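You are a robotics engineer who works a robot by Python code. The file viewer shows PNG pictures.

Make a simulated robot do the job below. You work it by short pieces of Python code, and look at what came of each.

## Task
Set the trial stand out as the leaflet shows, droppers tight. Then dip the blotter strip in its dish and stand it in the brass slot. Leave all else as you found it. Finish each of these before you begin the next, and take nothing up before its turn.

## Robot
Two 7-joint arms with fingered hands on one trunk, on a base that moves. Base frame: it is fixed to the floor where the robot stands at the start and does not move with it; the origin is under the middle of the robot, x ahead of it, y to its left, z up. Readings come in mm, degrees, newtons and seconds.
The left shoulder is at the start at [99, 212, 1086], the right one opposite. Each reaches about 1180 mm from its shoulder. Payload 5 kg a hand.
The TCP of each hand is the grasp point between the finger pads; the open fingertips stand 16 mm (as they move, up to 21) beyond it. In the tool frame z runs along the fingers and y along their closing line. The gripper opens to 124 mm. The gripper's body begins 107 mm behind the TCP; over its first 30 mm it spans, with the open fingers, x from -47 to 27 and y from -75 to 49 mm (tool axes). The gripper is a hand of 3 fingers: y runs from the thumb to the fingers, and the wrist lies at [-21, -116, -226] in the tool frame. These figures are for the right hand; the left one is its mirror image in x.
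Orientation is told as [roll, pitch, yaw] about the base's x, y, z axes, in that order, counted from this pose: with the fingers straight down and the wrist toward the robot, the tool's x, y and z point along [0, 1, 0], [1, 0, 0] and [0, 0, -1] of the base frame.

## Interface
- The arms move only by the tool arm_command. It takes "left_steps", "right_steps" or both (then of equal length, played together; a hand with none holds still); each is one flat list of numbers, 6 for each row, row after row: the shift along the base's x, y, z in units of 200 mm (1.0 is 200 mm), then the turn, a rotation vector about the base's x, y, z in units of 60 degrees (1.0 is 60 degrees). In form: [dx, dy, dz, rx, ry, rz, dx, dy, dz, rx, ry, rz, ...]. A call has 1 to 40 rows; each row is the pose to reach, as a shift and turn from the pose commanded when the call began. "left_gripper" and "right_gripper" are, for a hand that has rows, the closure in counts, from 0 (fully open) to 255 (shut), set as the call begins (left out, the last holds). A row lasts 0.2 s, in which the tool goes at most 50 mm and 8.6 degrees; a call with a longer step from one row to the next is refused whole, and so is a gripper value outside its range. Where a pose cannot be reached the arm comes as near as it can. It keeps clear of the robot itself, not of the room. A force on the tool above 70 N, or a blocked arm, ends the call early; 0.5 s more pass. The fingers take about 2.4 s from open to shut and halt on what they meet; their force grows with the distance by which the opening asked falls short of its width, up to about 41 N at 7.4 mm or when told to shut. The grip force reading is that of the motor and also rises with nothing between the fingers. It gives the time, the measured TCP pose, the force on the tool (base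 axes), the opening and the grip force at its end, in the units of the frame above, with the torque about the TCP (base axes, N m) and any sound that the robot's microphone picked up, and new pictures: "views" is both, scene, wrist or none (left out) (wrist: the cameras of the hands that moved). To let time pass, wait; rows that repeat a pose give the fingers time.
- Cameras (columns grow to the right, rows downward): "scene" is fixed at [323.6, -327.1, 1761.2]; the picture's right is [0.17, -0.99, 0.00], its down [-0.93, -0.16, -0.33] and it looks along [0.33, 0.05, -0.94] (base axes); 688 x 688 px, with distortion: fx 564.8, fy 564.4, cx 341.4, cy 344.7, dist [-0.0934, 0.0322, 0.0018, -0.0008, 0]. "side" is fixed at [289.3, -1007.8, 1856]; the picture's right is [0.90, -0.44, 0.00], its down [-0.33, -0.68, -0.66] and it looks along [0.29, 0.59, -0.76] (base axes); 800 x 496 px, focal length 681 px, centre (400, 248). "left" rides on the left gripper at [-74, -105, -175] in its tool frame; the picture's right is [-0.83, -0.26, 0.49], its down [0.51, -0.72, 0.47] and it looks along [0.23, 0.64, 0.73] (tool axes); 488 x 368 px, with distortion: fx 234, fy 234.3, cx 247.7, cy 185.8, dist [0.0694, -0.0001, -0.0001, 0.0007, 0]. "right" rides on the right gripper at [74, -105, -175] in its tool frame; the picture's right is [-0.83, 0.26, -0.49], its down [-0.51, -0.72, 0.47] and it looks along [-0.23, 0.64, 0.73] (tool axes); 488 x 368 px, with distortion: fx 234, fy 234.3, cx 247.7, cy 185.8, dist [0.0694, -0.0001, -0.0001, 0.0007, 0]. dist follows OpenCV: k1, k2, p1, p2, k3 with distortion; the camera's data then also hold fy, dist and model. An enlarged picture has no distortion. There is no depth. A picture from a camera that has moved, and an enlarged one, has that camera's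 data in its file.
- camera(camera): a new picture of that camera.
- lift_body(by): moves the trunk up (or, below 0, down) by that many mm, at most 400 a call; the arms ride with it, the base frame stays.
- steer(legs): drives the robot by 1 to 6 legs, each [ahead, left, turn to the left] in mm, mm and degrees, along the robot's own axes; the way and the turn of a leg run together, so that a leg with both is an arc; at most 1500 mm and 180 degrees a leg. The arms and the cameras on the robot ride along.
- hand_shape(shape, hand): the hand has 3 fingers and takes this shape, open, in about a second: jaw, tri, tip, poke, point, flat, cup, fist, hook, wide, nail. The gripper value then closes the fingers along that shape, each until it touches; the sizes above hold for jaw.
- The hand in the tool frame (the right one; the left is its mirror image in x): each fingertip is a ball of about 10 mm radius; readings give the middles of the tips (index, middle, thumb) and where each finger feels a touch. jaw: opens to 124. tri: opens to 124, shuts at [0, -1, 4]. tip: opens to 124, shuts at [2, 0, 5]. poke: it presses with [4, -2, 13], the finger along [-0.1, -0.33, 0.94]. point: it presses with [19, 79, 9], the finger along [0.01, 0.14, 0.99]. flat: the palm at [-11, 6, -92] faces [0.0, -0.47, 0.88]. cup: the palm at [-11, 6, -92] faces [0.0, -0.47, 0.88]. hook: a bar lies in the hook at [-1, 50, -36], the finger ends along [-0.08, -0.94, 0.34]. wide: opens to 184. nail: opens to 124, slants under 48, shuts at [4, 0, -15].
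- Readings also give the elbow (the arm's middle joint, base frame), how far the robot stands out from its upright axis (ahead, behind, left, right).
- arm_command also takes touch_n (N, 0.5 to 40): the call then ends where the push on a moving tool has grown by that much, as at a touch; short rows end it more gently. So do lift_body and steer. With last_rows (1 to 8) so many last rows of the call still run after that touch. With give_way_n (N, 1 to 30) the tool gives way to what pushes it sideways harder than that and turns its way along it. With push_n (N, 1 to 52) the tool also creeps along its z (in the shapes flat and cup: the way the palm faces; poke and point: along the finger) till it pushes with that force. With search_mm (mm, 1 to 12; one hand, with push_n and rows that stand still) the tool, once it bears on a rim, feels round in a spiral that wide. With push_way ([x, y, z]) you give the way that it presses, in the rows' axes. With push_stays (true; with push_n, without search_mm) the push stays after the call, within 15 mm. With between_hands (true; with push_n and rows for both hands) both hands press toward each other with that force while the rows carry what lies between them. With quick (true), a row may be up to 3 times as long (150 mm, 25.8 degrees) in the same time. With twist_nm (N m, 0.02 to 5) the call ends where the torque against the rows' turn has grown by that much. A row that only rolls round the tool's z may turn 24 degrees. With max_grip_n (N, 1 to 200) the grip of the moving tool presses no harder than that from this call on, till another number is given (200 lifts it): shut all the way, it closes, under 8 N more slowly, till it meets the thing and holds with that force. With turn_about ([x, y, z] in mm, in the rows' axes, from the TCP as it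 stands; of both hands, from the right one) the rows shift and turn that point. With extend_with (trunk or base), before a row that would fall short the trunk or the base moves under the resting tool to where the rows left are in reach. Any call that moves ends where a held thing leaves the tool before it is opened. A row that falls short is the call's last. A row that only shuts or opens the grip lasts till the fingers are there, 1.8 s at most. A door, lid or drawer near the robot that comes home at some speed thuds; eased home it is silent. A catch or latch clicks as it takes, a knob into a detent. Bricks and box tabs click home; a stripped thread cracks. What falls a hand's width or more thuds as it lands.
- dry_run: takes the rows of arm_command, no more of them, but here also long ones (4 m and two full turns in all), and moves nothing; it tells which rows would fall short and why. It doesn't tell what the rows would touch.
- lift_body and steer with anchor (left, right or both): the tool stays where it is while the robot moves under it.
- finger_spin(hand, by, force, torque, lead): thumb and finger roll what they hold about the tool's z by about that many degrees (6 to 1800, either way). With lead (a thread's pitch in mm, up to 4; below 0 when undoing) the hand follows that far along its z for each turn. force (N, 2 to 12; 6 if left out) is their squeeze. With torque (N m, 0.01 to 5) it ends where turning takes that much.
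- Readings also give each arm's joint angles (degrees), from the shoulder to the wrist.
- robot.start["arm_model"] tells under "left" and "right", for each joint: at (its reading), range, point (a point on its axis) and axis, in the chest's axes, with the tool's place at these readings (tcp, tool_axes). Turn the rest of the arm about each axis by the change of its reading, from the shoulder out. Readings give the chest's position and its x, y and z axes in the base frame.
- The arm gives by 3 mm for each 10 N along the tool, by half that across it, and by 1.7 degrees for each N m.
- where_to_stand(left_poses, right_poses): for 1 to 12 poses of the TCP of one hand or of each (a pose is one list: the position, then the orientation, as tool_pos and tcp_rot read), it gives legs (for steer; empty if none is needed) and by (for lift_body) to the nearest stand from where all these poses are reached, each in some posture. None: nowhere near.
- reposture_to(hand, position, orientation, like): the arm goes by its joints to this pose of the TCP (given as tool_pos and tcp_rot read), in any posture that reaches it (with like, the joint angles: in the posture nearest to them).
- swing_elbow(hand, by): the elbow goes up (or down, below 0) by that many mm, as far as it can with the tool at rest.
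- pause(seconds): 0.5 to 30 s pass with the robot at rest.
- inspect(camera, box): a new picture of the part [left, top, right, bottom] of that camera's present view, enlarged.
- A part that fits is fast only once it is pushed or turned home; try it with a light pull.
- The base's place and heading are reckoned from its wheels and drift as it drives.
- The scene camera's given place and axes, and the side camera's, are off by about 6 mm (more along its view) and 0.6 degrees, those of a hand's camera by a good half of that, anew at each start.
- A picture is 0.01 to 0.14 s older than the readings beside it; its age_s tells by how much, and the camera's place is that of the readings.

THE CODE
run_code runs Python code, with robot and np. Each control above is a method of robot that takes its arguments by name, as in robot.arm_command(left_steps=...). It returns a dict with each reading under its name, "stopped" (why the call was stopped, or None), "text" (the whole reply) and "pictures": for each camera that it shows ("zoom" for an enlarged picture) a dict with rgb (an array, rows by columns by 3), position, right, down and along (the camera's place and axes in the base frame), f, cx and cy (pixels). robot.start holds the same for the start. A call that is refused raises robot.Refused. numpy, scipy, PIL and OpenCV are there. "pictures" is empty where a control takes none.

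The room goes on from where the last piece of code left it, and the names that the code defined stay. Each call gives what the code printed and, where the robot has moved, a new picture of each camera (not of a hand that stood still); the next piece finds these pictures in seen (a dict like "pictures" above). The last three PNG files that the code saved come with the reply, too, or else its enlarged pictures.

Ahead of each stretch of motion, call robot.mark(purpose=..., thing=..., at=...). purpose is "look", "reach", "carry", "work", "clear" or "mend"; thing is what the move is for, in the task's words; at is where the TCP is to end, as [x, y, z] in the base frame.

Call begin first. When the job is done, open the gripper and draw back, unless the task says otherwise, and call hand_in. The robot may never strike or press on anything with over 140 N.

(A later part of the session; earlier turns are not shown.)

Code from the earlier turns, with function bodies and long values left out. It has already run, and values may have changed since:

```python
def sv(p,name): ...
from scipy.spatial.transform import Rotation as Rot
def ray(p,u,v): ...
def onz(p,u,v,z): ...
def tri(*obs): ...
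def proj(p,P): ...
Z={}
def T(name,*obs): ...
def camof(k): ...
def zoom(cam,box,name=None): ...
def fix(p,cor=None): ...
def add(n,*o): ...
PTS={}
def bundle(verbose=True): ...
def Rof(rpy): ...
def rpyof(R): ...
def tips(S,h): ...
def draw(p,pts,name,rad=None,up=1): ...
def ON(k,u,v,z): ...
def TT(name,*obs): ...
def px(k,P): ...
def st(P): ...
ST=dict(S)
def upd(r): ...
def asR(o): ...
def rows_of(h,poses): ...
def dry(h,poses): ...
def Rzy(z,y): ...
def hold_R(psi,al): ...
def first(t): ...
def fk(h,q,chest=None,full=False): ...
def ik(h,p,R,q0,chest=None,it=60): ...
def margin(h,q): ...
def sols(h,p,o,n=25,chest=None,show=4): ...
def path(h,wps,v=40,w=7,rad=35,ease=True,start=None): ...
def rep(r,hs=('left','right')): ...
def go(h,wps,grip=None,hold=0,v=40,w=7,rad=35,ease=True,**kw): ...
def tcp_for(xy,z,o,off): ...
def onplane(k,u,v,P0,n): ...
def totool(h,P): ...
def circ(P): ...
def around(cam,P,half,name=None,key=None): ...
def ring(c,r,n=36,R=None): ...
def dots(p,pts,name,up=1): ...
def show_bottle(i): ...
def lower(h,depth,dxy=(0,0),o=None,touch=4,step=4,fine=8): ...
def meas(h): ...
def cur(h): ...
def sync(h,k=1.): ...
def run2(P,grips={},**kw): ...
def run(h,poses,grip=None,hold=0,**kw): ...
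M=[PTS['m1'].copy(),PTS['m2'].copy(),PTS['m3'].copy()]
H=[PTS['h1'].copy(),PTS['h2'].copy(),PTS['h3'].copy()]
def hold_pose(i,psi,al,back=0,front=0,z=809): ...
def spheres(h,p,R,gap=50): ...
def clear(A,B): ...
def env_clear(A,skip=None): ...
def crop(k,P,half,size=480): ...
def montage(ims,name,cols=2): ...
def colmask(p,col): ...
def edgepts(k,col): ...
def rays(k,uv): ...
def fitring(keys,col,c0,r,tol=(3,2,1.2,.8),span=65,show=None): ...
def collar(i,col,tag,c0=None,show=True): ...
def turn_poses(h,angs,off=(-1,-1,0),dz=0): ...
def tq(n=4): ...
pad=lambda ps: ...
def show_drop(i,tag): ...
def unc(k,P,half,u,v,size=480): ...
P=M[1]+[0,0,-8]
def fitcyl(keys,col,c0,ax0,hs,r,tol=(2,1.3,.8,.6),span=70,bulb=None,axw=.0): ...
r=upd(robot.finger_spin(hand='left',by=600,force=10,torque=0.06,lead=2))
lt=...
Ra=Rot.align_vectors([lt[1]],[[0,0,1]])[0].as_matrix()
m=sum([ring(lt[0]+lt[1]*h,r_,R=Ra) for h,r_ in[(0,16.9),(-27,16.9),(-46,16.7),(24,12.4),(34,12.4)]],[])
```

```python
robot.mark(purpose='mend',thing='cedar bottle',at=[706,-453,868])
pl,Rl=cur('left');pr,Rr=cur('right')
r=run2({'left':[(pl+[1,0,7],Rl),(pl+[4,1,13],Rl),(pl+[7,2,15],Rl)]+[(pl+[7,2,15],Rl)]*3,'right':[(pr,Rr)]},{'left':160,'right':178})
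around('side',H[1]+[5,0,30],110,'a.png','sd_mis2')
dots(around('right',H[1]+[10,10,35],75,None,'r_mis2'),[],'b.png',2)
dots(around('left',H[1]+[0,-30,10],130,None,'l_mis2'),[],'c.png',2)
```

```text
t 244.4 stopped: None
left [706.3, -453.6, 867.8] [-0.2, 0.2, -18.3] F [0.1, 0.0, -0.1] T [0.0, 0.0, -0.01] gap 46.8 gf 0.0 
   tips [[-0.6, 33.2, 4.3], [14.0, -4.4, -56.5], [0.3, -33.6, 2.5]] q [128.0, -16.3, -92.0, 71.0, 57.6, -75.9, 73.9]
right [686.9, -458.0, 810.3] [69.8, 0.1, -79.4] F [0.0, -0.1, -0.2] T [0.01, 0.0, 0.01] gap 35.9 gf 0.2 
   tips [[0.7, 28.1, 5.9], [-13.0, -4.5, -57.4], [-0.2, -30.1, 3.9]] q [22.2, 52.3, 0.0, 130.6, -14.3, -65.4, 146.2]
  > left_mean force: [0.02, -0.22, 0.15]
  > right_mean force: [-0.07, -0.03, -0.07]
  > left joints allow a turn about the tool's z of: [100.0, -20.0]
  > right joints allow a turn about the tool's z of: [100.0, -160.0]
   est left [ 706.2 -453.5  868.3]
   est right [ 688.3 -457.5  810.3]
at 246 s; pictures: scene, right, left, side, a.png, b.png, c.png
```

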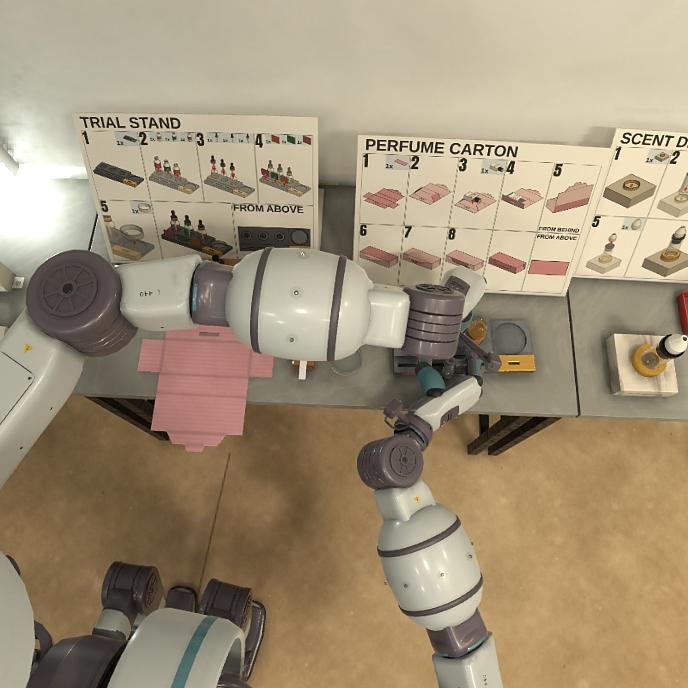

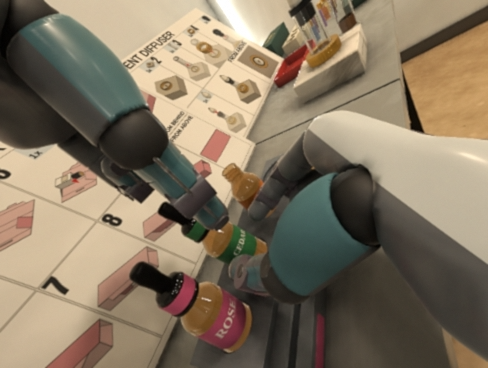

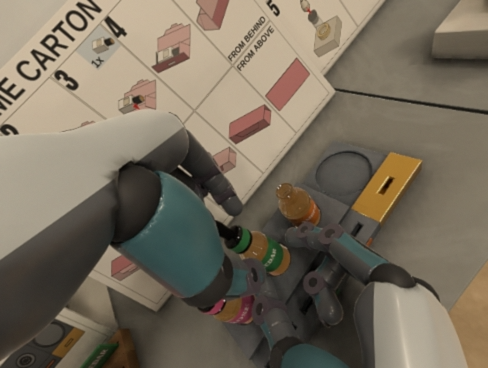

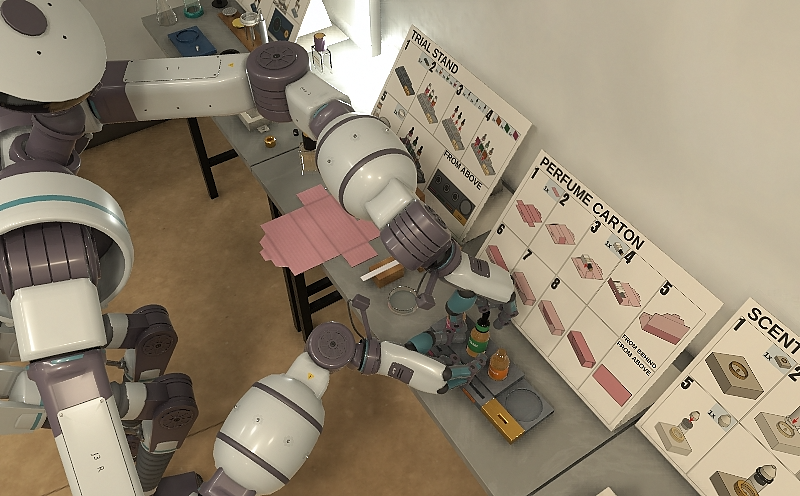

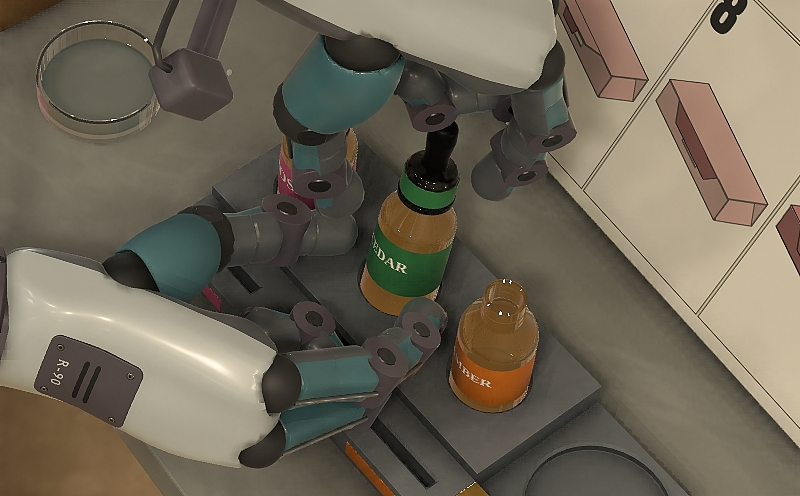

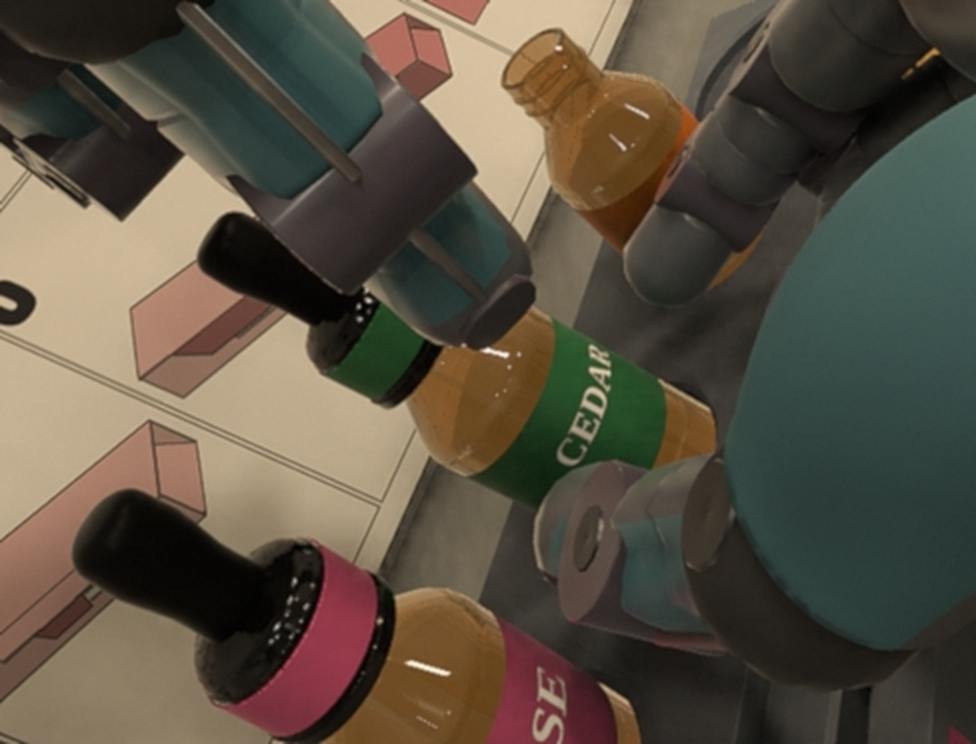

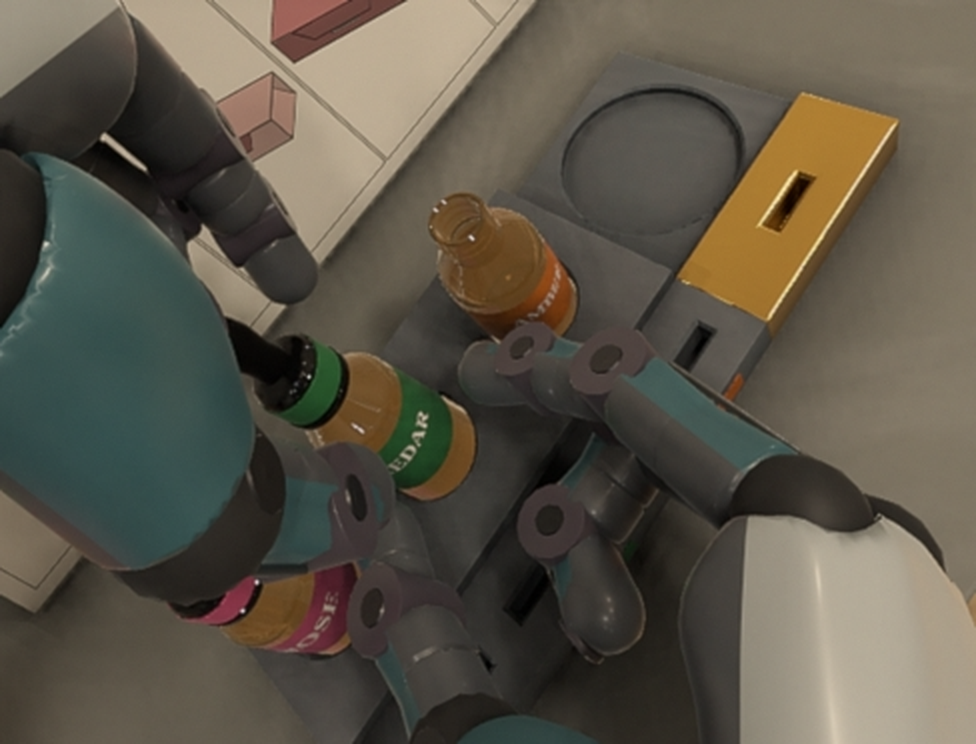

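```python
c=np.array([716,-448,835.])
around('side',c,55,'a.png','sd_w');dots(around('left',c,55,None,'l_w'),[],'b.png',2)
```

```text
at 251 s; pictures: a.png, b.png
```

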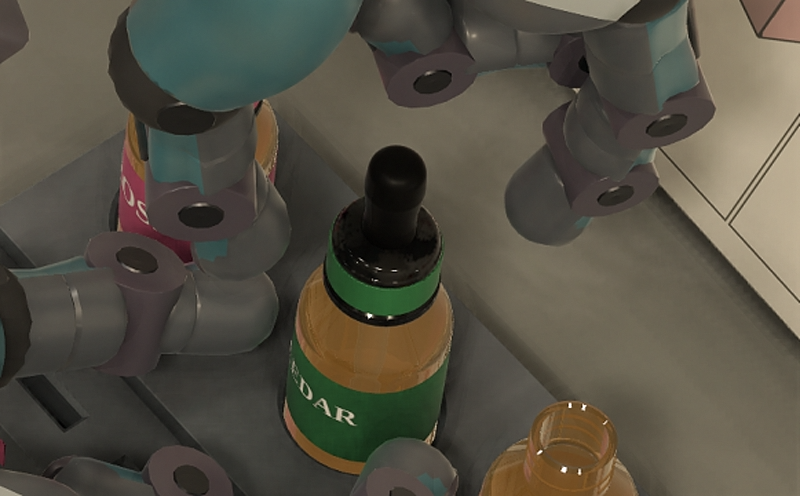

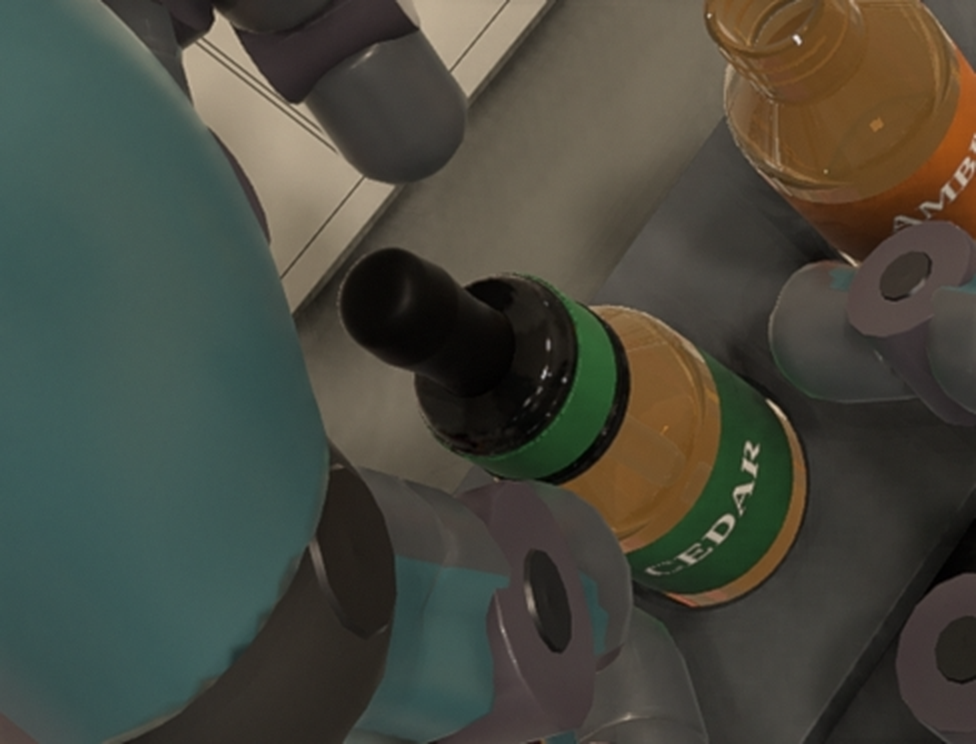

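```python
ks=['sd_w','l_w']
b=TT('bulb',('sd_w',396,175),('l_w',395/2,304/2))
cc,aa,n,e=fitcyl(ks,'green',b-[0,0,37.5],[0,0],[2.3,11.3],12.4,tol=(1.3,.8,.6),bulb=(b,37.5));print(cc,aa*100,n,e)
lab=fitring(ks,'green',[b[0],b[1],817.5],16.9,tol=(1.2,.8,.8));print(lab)
# stand pose from fixed cameras
old=[('brFR',651,436),('brBR',641,371),('bslot',557,409),('sBR',444,221),('sFR',465,374),('dwell',535,303),('ledgeFL',46,463)]
new=[(645,430),(636,365),(550,401),(443,209),(459,363),(532,294),(38,438)]
A=np.array([ON('sc_stand',u,v,PTS[n][2]) for n,u,v in old]);B=np.array([ON('sc_mis',u,v,PTS[n][2]) for (n,_,_),(u,v) in zip(old,new)])
def fit2d(A,B):
    a,b=A[:,:2].mean(0),B[:,:2].mean(0);X,Y=A[:,:2]-a,B[:,:2]-b
    th=np.arctan2((X[:,0]*Y[:,1]-X[:,1]*Y[:,0]).sum(),(X*Y).sum());Q=np.array([[np.cos(th),-np.sin(th)],[np.sin(th),np.cos(th)]])
    print('turn %.2f'%np.degrees(th),'res',np.linalg.norm(X@Q.T-Y,axis=1))
    return lambda P:np.r_[Q@(np.array(P)[:2]-a)+b,P[2]],np.degrees(th)
mv,th=fit2d(A,B)
M0=[m.copy() for m in M];H0=[h.copy() for h in H]
M=[mv(m) for m in M0];H=[mv(h) for h in H0];print(M,H)
P=M[1]+[0,0,-8]
montage([crop('sd_h2e',M0[1]-[0,0,8],36),crop('sd_w',P,36)],'a.png')
for psi in (7,9,11): print(psi,[[round(float(env_clear(spheres('right',*hold_pose(1,psi,20,0,f),gap=g),1)[0]),1) for g in (27,33,37)] for f in (-1,2,5)])
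```

```text
bulb [ 707.2 -452.4  875.2] [0.3 0.3]
[ 706.5 -452.7  839.8] [  2.1   1.  100. ] [103, 67, 100, 86] 0.44
(array([ 709.1, -450. ,  811.9]), [132, 37], 0.25)
turn -1.83 res [0.6 0.1 0.4 0.5 0.3 0.2 0.1]
[array([ 696.2, -394.2,  851.8]), array([ 706.8, -454.1,  851.4]), array([ 718.7, -512.2,  851.8])] [array([ 695.6, -394.9,  788.1]), array([ 706.8, -453.7,  787.8]), array([ 717.8, -513.2,  787.8])]
7 [[2.4, 0.1, -1.4], [4.3, 2.1, 0.7], [6.4, 3.8, 2.0]]
9 [[2.8, 0.3, -1.3], [4.5, 2.1, 0.6], [6.4, 4.2, 2.8]]
11 [[1.8, -0.8, -2.5], [3.3, 0.9, -0.7], [5.1, 2.8, 1.3]]
at 251 s; pictures: a.png
```

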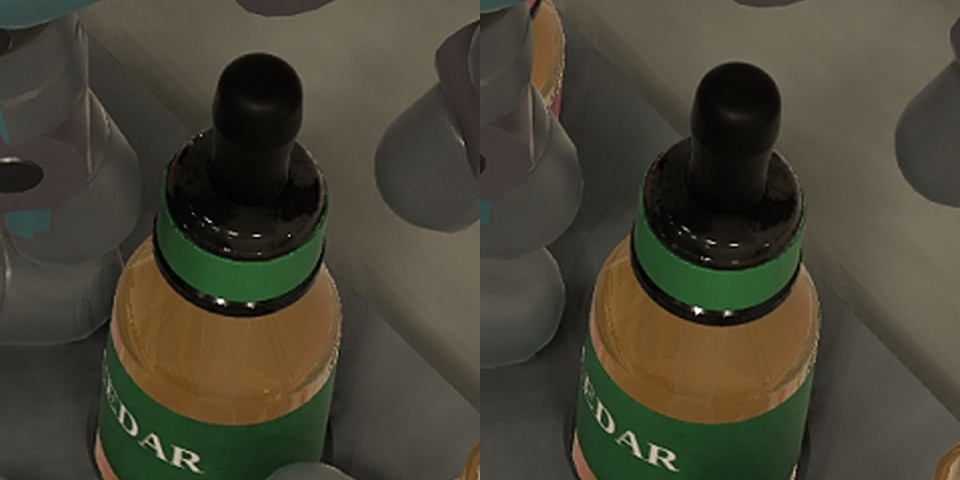

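```python
robot.mark(purpose='mend',thing='cedar bottle (to hold it still)',at=[703,-453.5,810.5])
fin2=hold_pose(1,9,20,0,-1.0);fin2=(fin2[0]+[-.2,1.2,0],fin2[1]);print(fin2[0])
pR=path('right',[fin2],v=5)
pl,Rl=cur('left');t=tcp_for([706.9,-453.4],852.3,Rl,np.array([-1.,-.8,0]))
pL=path('left',[(t,Rl)],v=6)
r=run2({'left':pL,'right':pR},{'left':180,'right':182})
draw(around('side',M[1]+[-10,0,-30],65),tips(ST,'right'),'a.png',9);dots(around('left',M[1]+[-10,0,-30],70),[],'b.png',2)
print((np.r_[M[1][:2],809]-meas('right')[0])@meas('right')[1])
```

```text
[ 703.4 -453.4  810.5]
t 252.8 stopped: None
left [708.3, -453.3, 851.8] [-0.2, 0.2, -18.3] F [1.2, -1.1, 0.7] T [-0.02, 0.01, 0.0] gap 34.6 gf 0.2 
   tips [[-1.1, 27.7, 5.0], [12.2, -4.2, -57.1], [1.0, -28.6, 3.8]] q [126.7, -16.3, -92.7, 70.8, 56.5, -75.2, 74.2]
right [704.4, -453.2, 811.3] [69.9, 0.1, -80.8] F [-0.9, 1.0, -0.2] T [0.01, 0.0, 0.0] gap 34.7 gf 0.1 
   tips [[0.0, 27.1, 5.2], [-13.0, -4.5, -57.4], [0.1, -28.1, 4.3]] q [27.1, 50.7, -3.3, 129.0, -14.9, -67.8, 144.9]
  > left_touch: [-, [9.1, 0.7, -27.1], -]
  > left joints allow a turn about the tool's z of: [100.0, -20.0]
  > right joints allow a turn about the tool's z of: [100.0, -240.0]
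   est left [ 708.1 -452.9  852.1]
   est right [ 703.7 -453.3  810.8]
[-1.4  1.3  2.9]
at 254 s; pictures: scene, right, left, side, a.png, b.png
```

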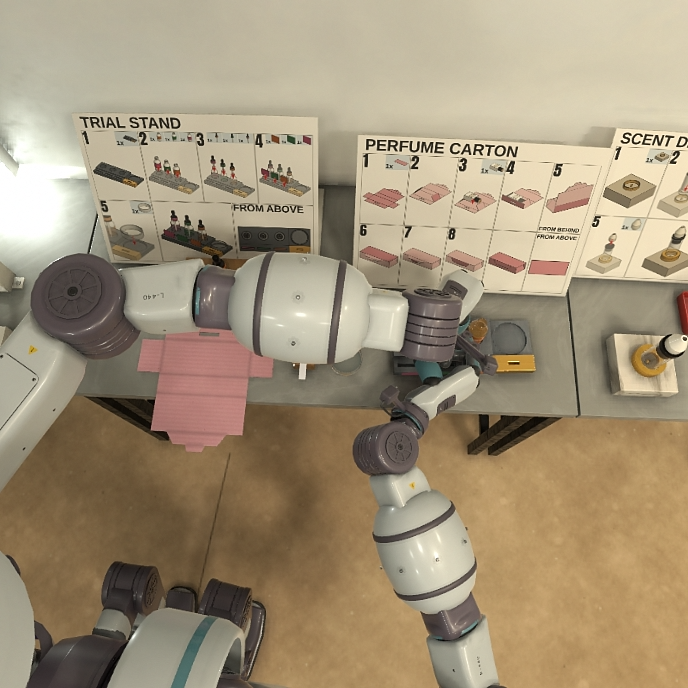

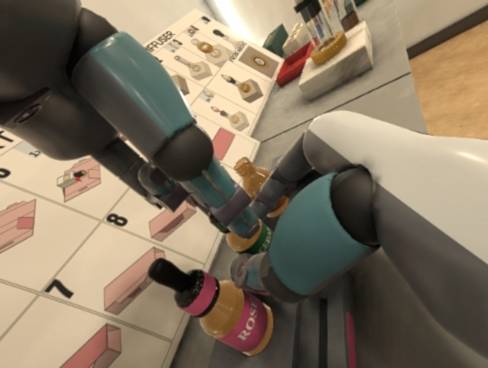

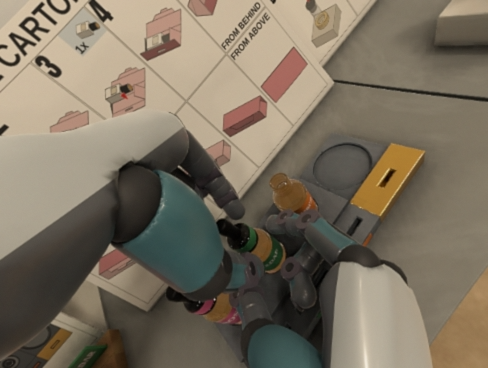

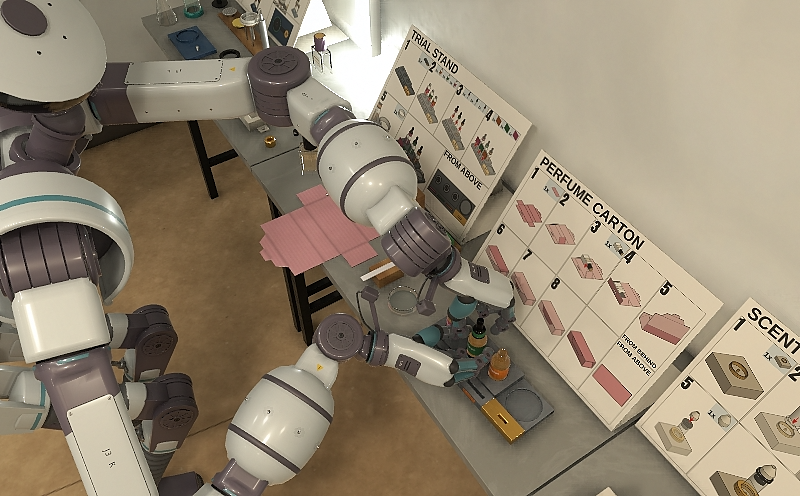

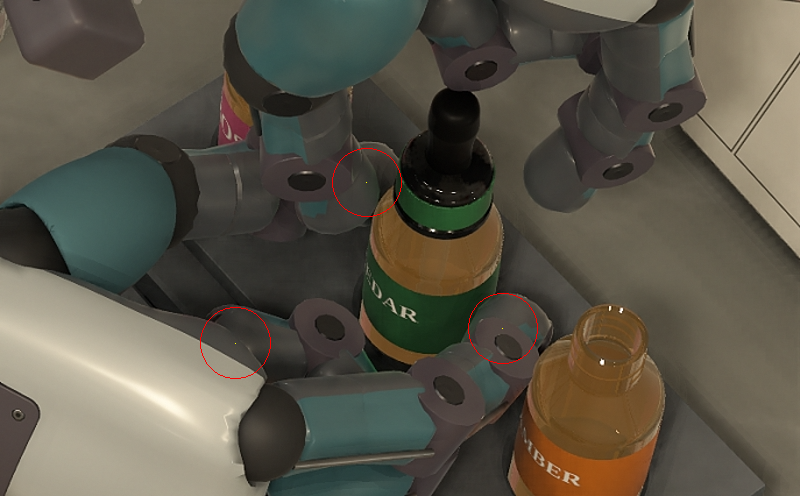

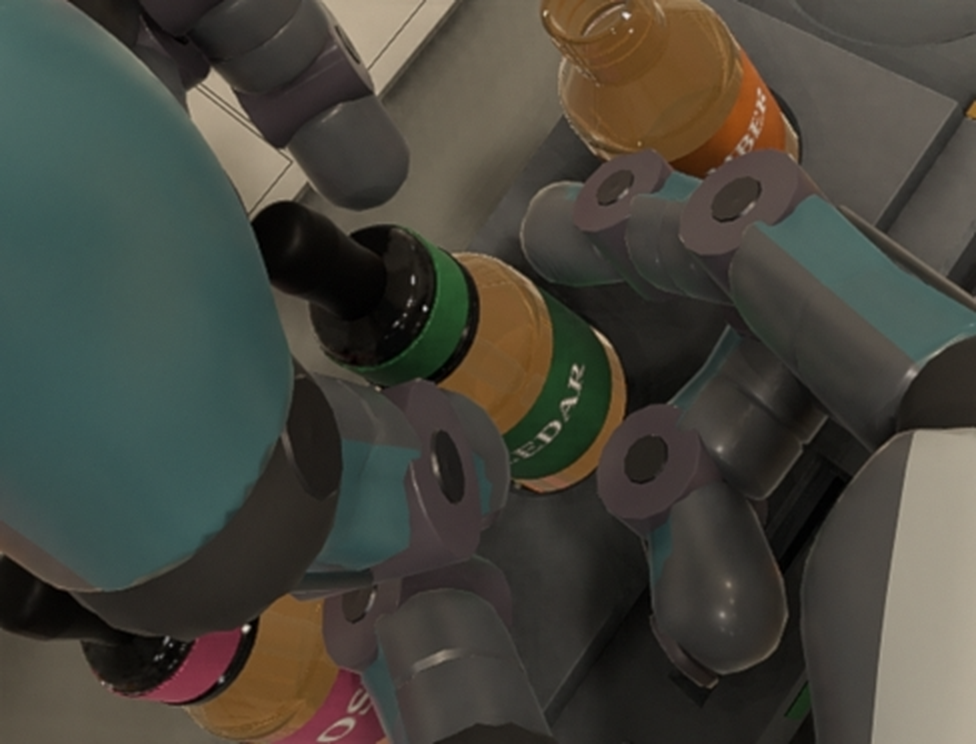

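```python
r=run('right',[cur('right')],grip=255,max_grip_n=28,hold=2)
ks=collar(1,'green','h2i')
print(ST.get('left_touch'))
b1_=fitring(ks,'green',[707,-453.4,851],12.4,tol=(1.5,1,.8));print(b1_,(b1_[0]-meas('left')[0])@meas('left')[1])
```

```text
t 259.4 stopped: None
right [704.3, -453.4, 811.2] [69.9, 0.1, -80.8] F [0.1, 1.0, -0.4] T [0.01, -0.04, 0.01] gap 26.3 gf 28.1 
   tips [[1.5, 21.1, 3.6], [-12.6, -4.0, -68.9], [0.0, -26.4, 3.5]] q [27.0, 50.7, -3.2, 129.0, -14.9, -67.8, 144.9]
  > left_mean force: [0.04, -0.14, 0.14]
  > right_mean force: [-0.12, 0.35, -0.02]
  > right_touch: [[0.6, 14.5, 3.7], -, [0.2, -18.3, 3.9]]
  > right joints allow a turn about the tool's z of: [100.0, -240.0]
   est right [ 703.9 -453.4  810.9]
[None, [9.1, 0.7, -27.1], None]
(array([ 709.4, -450.7,  844.8]), [37, 79], 0.42) [2.9 0.4 7. ]
at 260 s; pictures: scene, right, side, a.png
```

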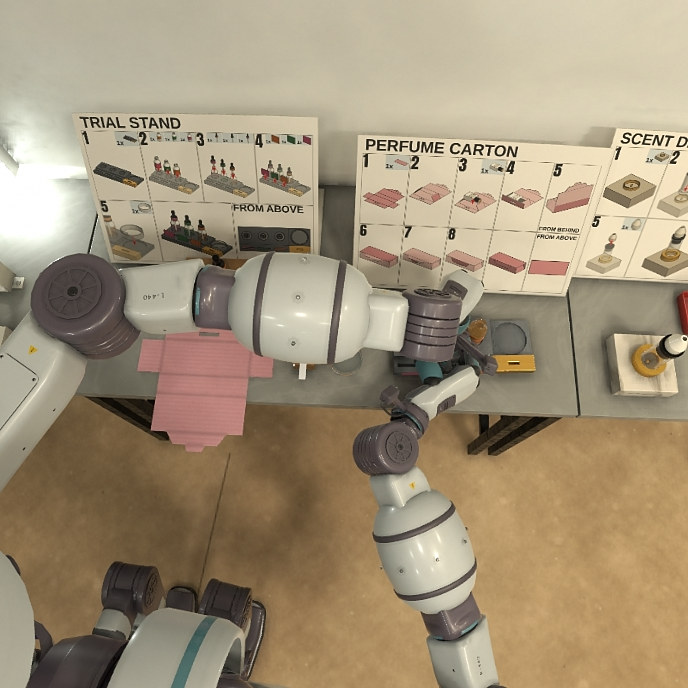

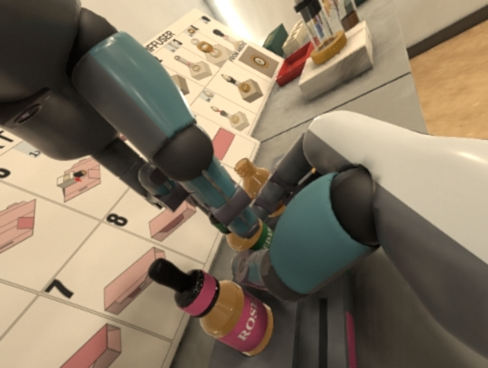

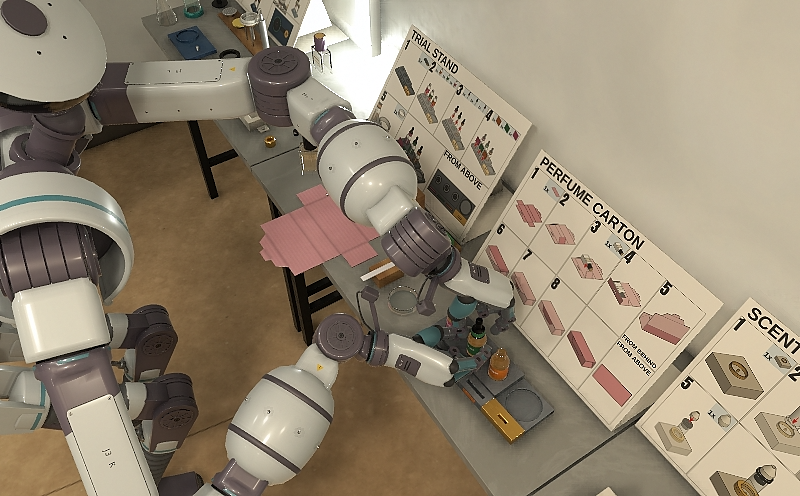

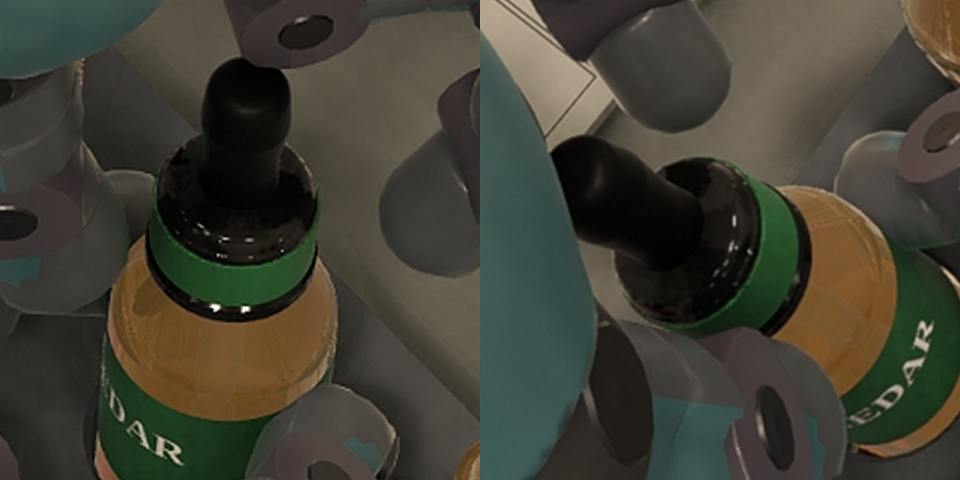

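```python
robot.mark(purpose='work',thing='green dropper',at=cur('left')[0].tolist())
pl,Rl=cur('left')
r=run('left',[(pl+[0,1.0,0],Rl)],grip=255,max_grip_n=34,hold=3)
ks=collar(1,'green','h2j')
ps=turn_poses('left',np.arange(3,46,3),off=(-.7,-2,0))
Rs=spheres('right',*cur('right'),27)
print(np.array([clear(spheres('left',p,R,17),Rs) for p,R in ps]),np.array([env_clear(spheres('left',p,R,17),1)[0] for p,R in ps]),first(dry('left',ps)['text']))
```

```text
t 261.6 stopped: None
left [708.5, -451.7, 850.4] [-0.2, 0.1, -18.3] F [0.1, -0.2, 0.3] T [-0.02, -0.07, 0.02] gap 19.7 gf 34.5 
   tips [[-3.9, 16.2, 5.4], [12.6, -4.8, -60.7], [-0.3, -20.4, 3.6]] q [126.7, -16.1, -92.8, 71.0, 56.4, -75.3, 74.4]
  > left_mean force: [-0.11, 0.08, 0.15]
  > left_touch: [[-2.9, 10.5, 4.9], -, [-0.6, -12.7, 1.9]]
  > right_mean force: [0.34, 0.14, 0.19]
  > right_touch: [[2.4, 13.5, 3.9], -, [0.7, -18.1, 3.6]]
  > left joints allow a turn about the tool's z of: [100.0, -20.0]
   est left [ 708.2 -451.8  851.6]
[17.3 17.  16.7 16.5 16.3 16.1 15.8 15.7 15.5 15.4 15.3 15.2 15.2 15.2 15.3] [28.6 27.7 26.  24.3 22.7 21.1 19.4 17.3 15.1 13.  10.9  8.9  7.1  5.4  3.9] every row is in reach
at 263 s; pictures: scene, left, side, a.png
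```

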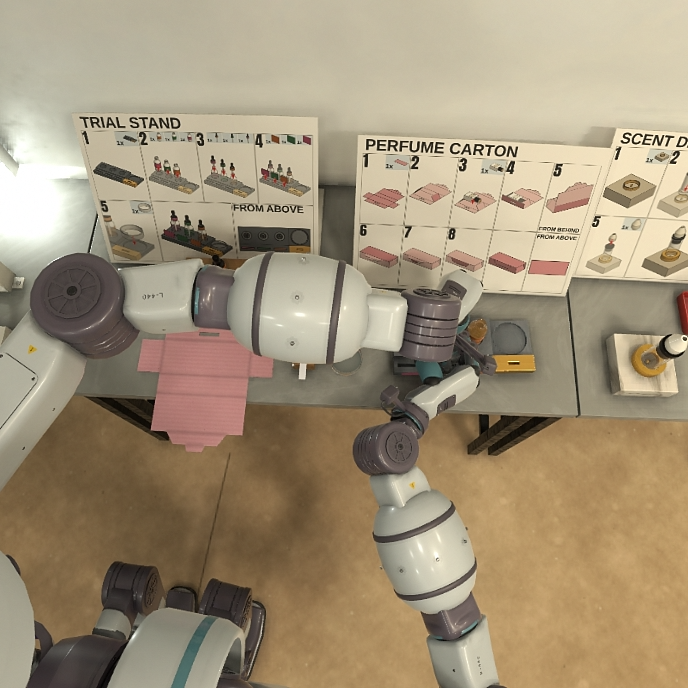

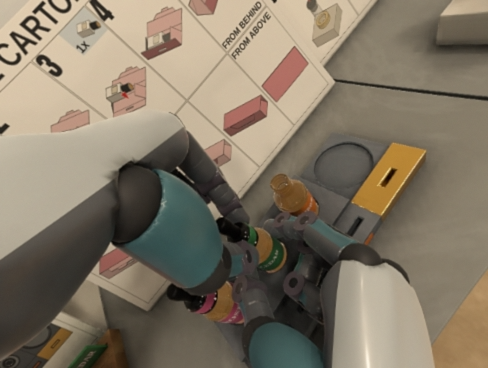

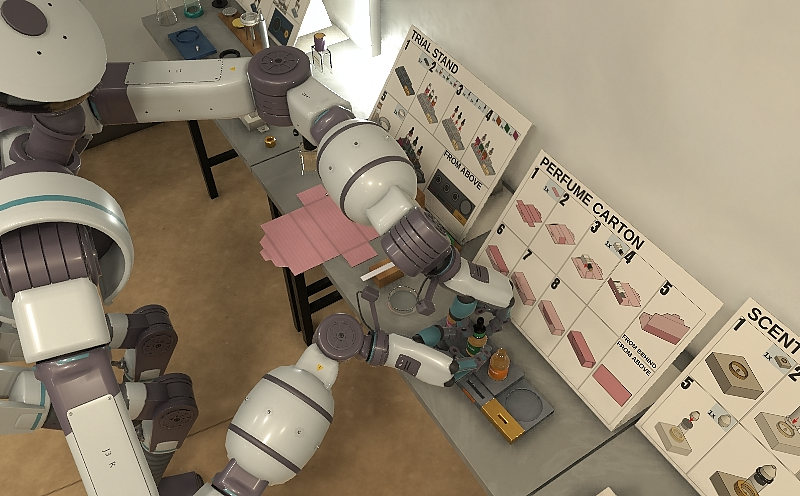

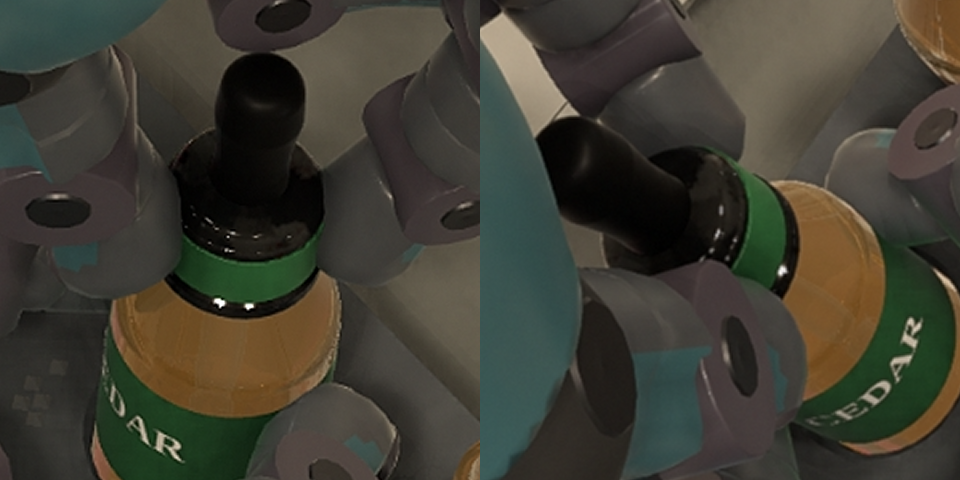

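```python
ps=turn_poses('left',np.arange(3,43,3),off=(-1.5,-1.5,0))
r=run('left',ps,twist_nm=0.28)
print('right',ST['right_wrist_force'],ST['right_torque'],ST.get('right_touch'),ST['right_fingertips'])
tq(2)
ks=collar(1,'green','h2k')
```

```text
t 271.9 stopped: stopped in row 14 (left hand): the torque grew by the amount asked; the commanded pose is now the measured one
left [709.5, -452.7, 850.9] [0.1, -0.1, -58.8] F [-1.1, -0.3, 0.1] T [-0.02, -0.02, 0.31] gap 16.3 gf 34.4 
   tips [[-3.2, 15.4, 4.9], [12.1, -3.5, -71.7], [-2.1, -19.7, 3.4]] q [123.7, -10.8, -89.0, 70.0, 71.7, -56.7, 26.6]
  > left_touch: [[-1.8, 10.8, 5.4], -, [-0.1, -13.2, 2.8]]
  > right_touch: [[2.8, 13.8, 4.2], -, [0.9, -18.6, 3.1]]
  > left joints allow a turn about the tool's z of: [60.0, -60.0]
  > stopped in row 14 (left hand): the torque grew by the amount asked; the commanded pose is now the measured one
   est left [ 709.5 -452.7  850.9]
right [2.4, 0.6, 2.1] [0.09, 0.02, -0.26] [[2.8, 13.8, 4.2], None, [0.9, -18.6, 3.1]] [[1.5, 20.5, 4.8], [-12.9, -3.4, -70.4], [0.6, -26.4, 4.1]]
torque [[0.29, 0.29], [0.31, 0.31]] mean 0.300 tips [[-3.2, 15.4, 4.9], [12.1, -3.5, -71.7], [-2.1, -19.7, 3.4]] [[-2.3, 9.9, 5.2], None, [-0.2, -12.1, 3.1]]
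at 274 s; pictures: scene, left, side, a.png
```

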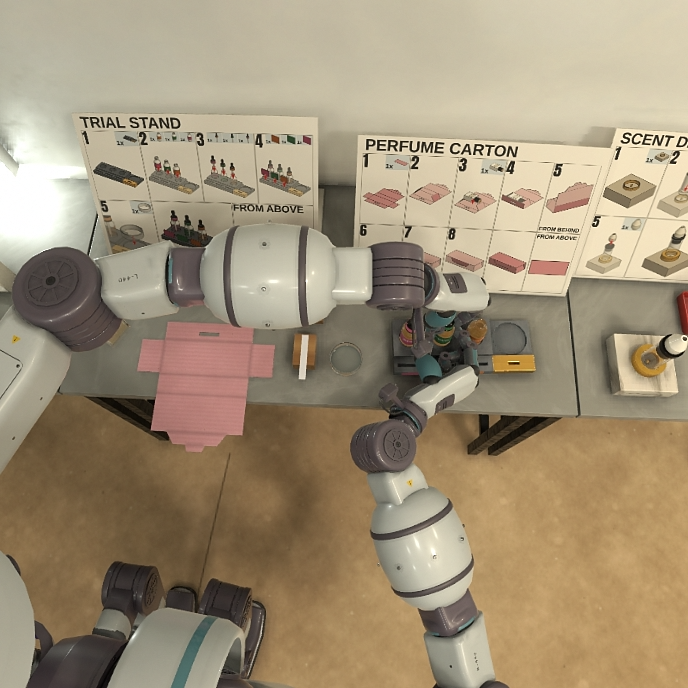

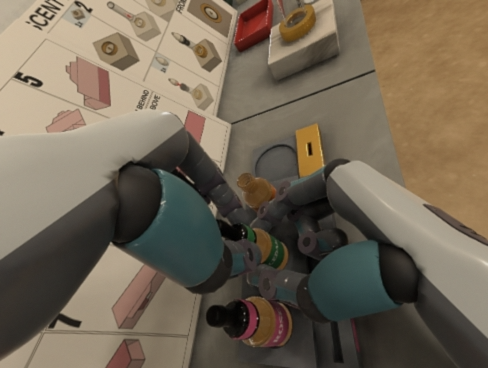

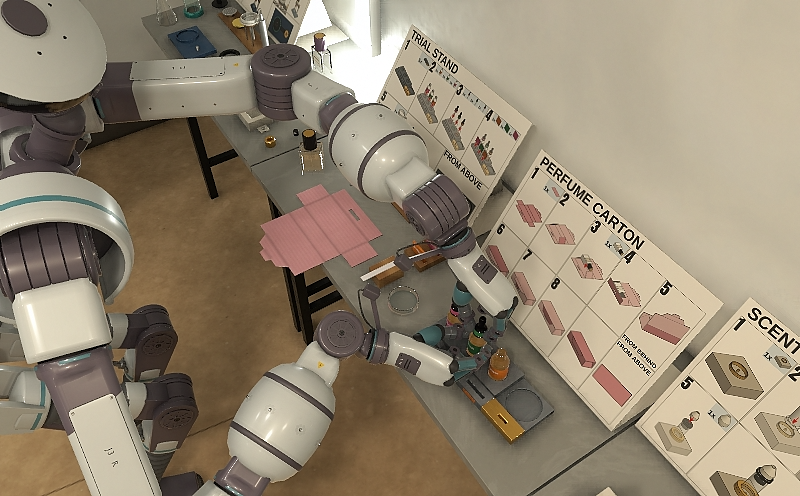

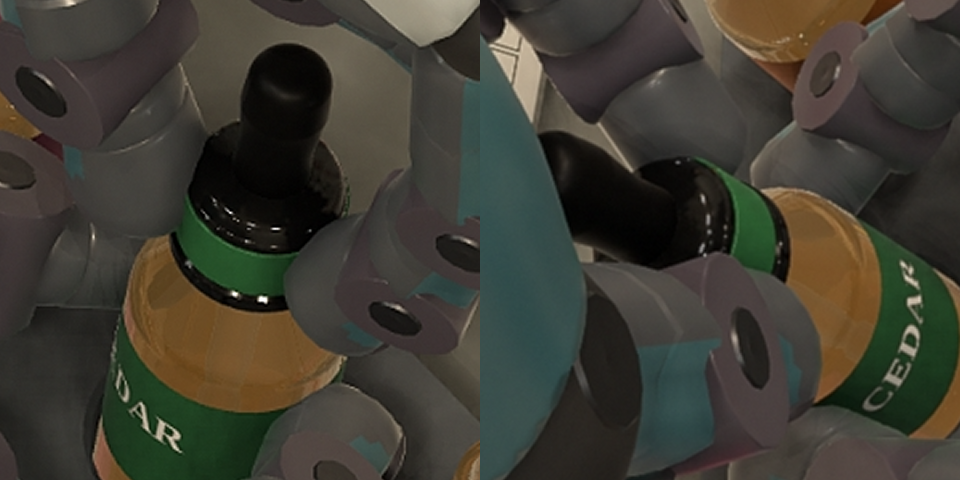

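```python
r=run('left',turn_poses('left',[2.5,5],off=(-1.2,-1.5,0)))
tq(3)
print(ST['left_wrist_force'],ST.get('right_touch'))
```

```text
t 278.8 stopped: None
left [704.6, -453.6, 849.6] [0.2, 0.0, -63.8] F [-11.3, 1.3, 0.7] T [0.02, 0.0, 0.13] gap 11.4 gf 33.8 
   tips [[-4.1, 8.0, 2.7], [12.7, -3.0, -71.2], [5.4, -13.0, 0.3]] q [122.8, -10.7, -88.0, 69.4, 74.4, -56.1, 19.6]
  > left_touch: [[1.8, 11.0, 11.1], -, [7.5, -7.5, 1.9]]
  > right_touch: [[2.3, 15.0, 3.4], -, [1.0, -18.8, 4.4]]
  > left joints allow a turn about the tool's z of: [50.0, -70.0]
   est left [ 704.6 -453.6  849.6]
torque [[0.0, -0.04, -0.05], [0.04, 0.03, 0.03]] mean 0.002 tips [[-4.0, 8.5, 3.1], [12.7, -3.0, -71.2], [3.5, -13.0, 0.9]] [[2.4, 11.2, 10.6], None, [6.3, -6.2, 2.1]]
[-10.0, 1.1, 0.1] [[3.1, 15.1, 4.3], None, [2.6, -18.7, 4.0]]
at 281 s; pictures: scene, left, side
```

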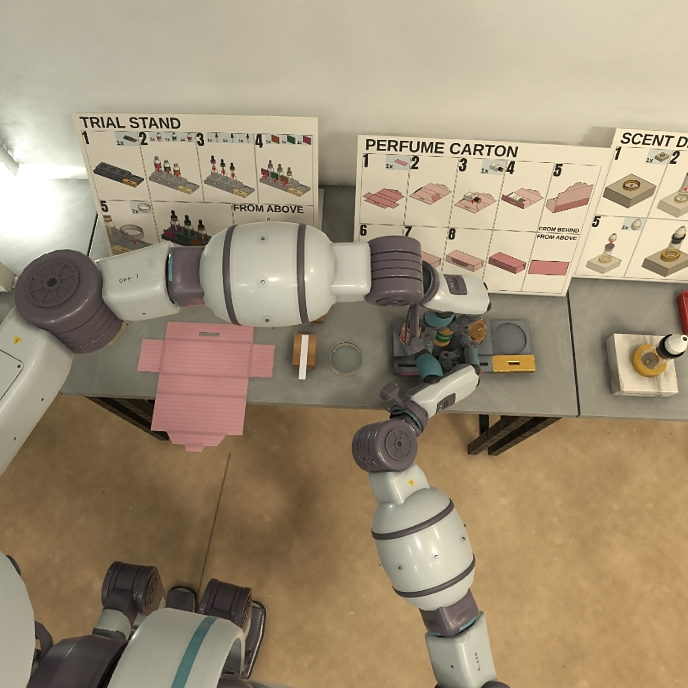

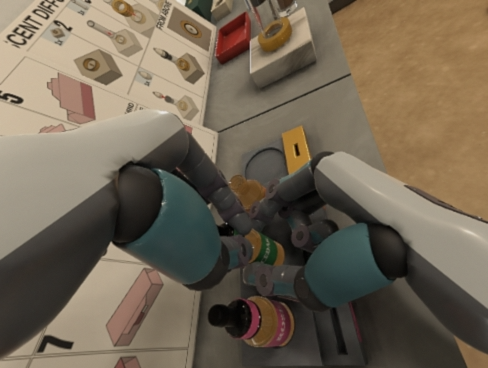

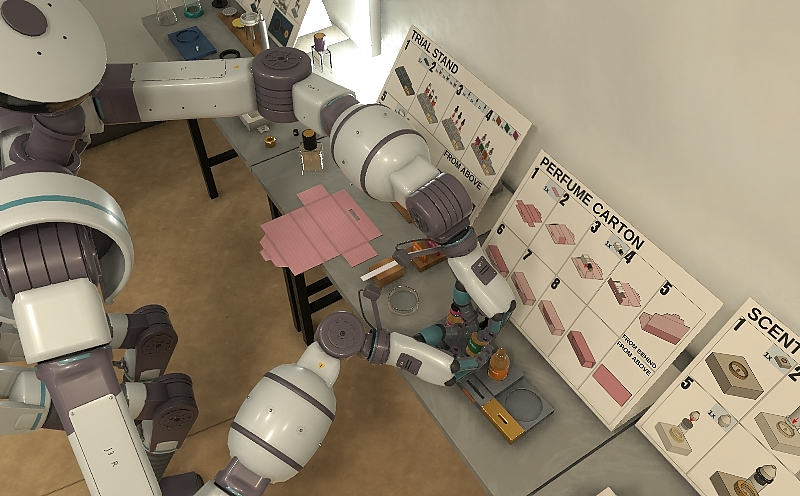

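```python
robot.mark(purpose='mend',thing='green dropper',at=[708,-452.7,852])
pl,Rl=cur('left')
r=run('left',[(pl,Rl)],grip=186)
r=run('right',[cur('right')],grip=182)
ks=collar(1,'green','h2l')
Z['sc_m3']=zoom('scene',[385,270,545,430],'b.png')
around('side',H[1]+[5,0,30],110,'c.png','sd_m3');
```

```text
t 283.1 stopped: None
left [704.4, -453.6, 852.2] [0.0, -0.2, -64.1] F [-0.4, 2.8, 5.0] T [-0.06, -0.09, 0.04] gap 32.6 gf 0.1 
   tips [[-0.6, 27.3, 5.1], [11.7, -5.7, -58.2], [0.0, -28.0, 3.2]] q [122.8, -10.6, -87.7, 69.5, 74.6, -56.1, 19.2]
  > left_mean force: [-1.4, 0.82, 1.13]
  > left_touch: [-, [13.3, 4.7, -27.5], -]
  > right_mean force: [2.96, -0.53, 1.4]
  > right_touch: [[1.7, 15.1, 4.7], -, [-0.3, -16.8, 3.3]]
  > left joints allow a turn about the tool's z of: [50.0, -70.0]
   est left [ 704.6 -453.6  849.6]
t 284.8 stopped: None
right [703.8, -453.7, 812.6] [70.0, 0.1, -81.4] F [0.0, -0.1, 0.8] T [0.0, 0.01, 0.03] gap 35.9 gf 0.1 
   tips [[1.9, 26.3, 5.0], [-12.9, -3.4, -70.4], [0.0, -29.3, 4.7]] q [27.6, 50.2, -3.5, 129.0, -15.1, -68.6, 144.7]
  > left_mean force: [-0.42, 0.83, 5.52]
  > left_touch: [-, [13.6, 4.9, -28.3], -]
  > right_mean force: [0.24, -0.65, -0.12]
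  > right joints allow a turn about the tool's z of: [100.0, -320.0]
   est right [ 703.9 -453.5  811.4]
at 287 s; pictures: scene, right, left, side, a.png, b.png, c.png
```

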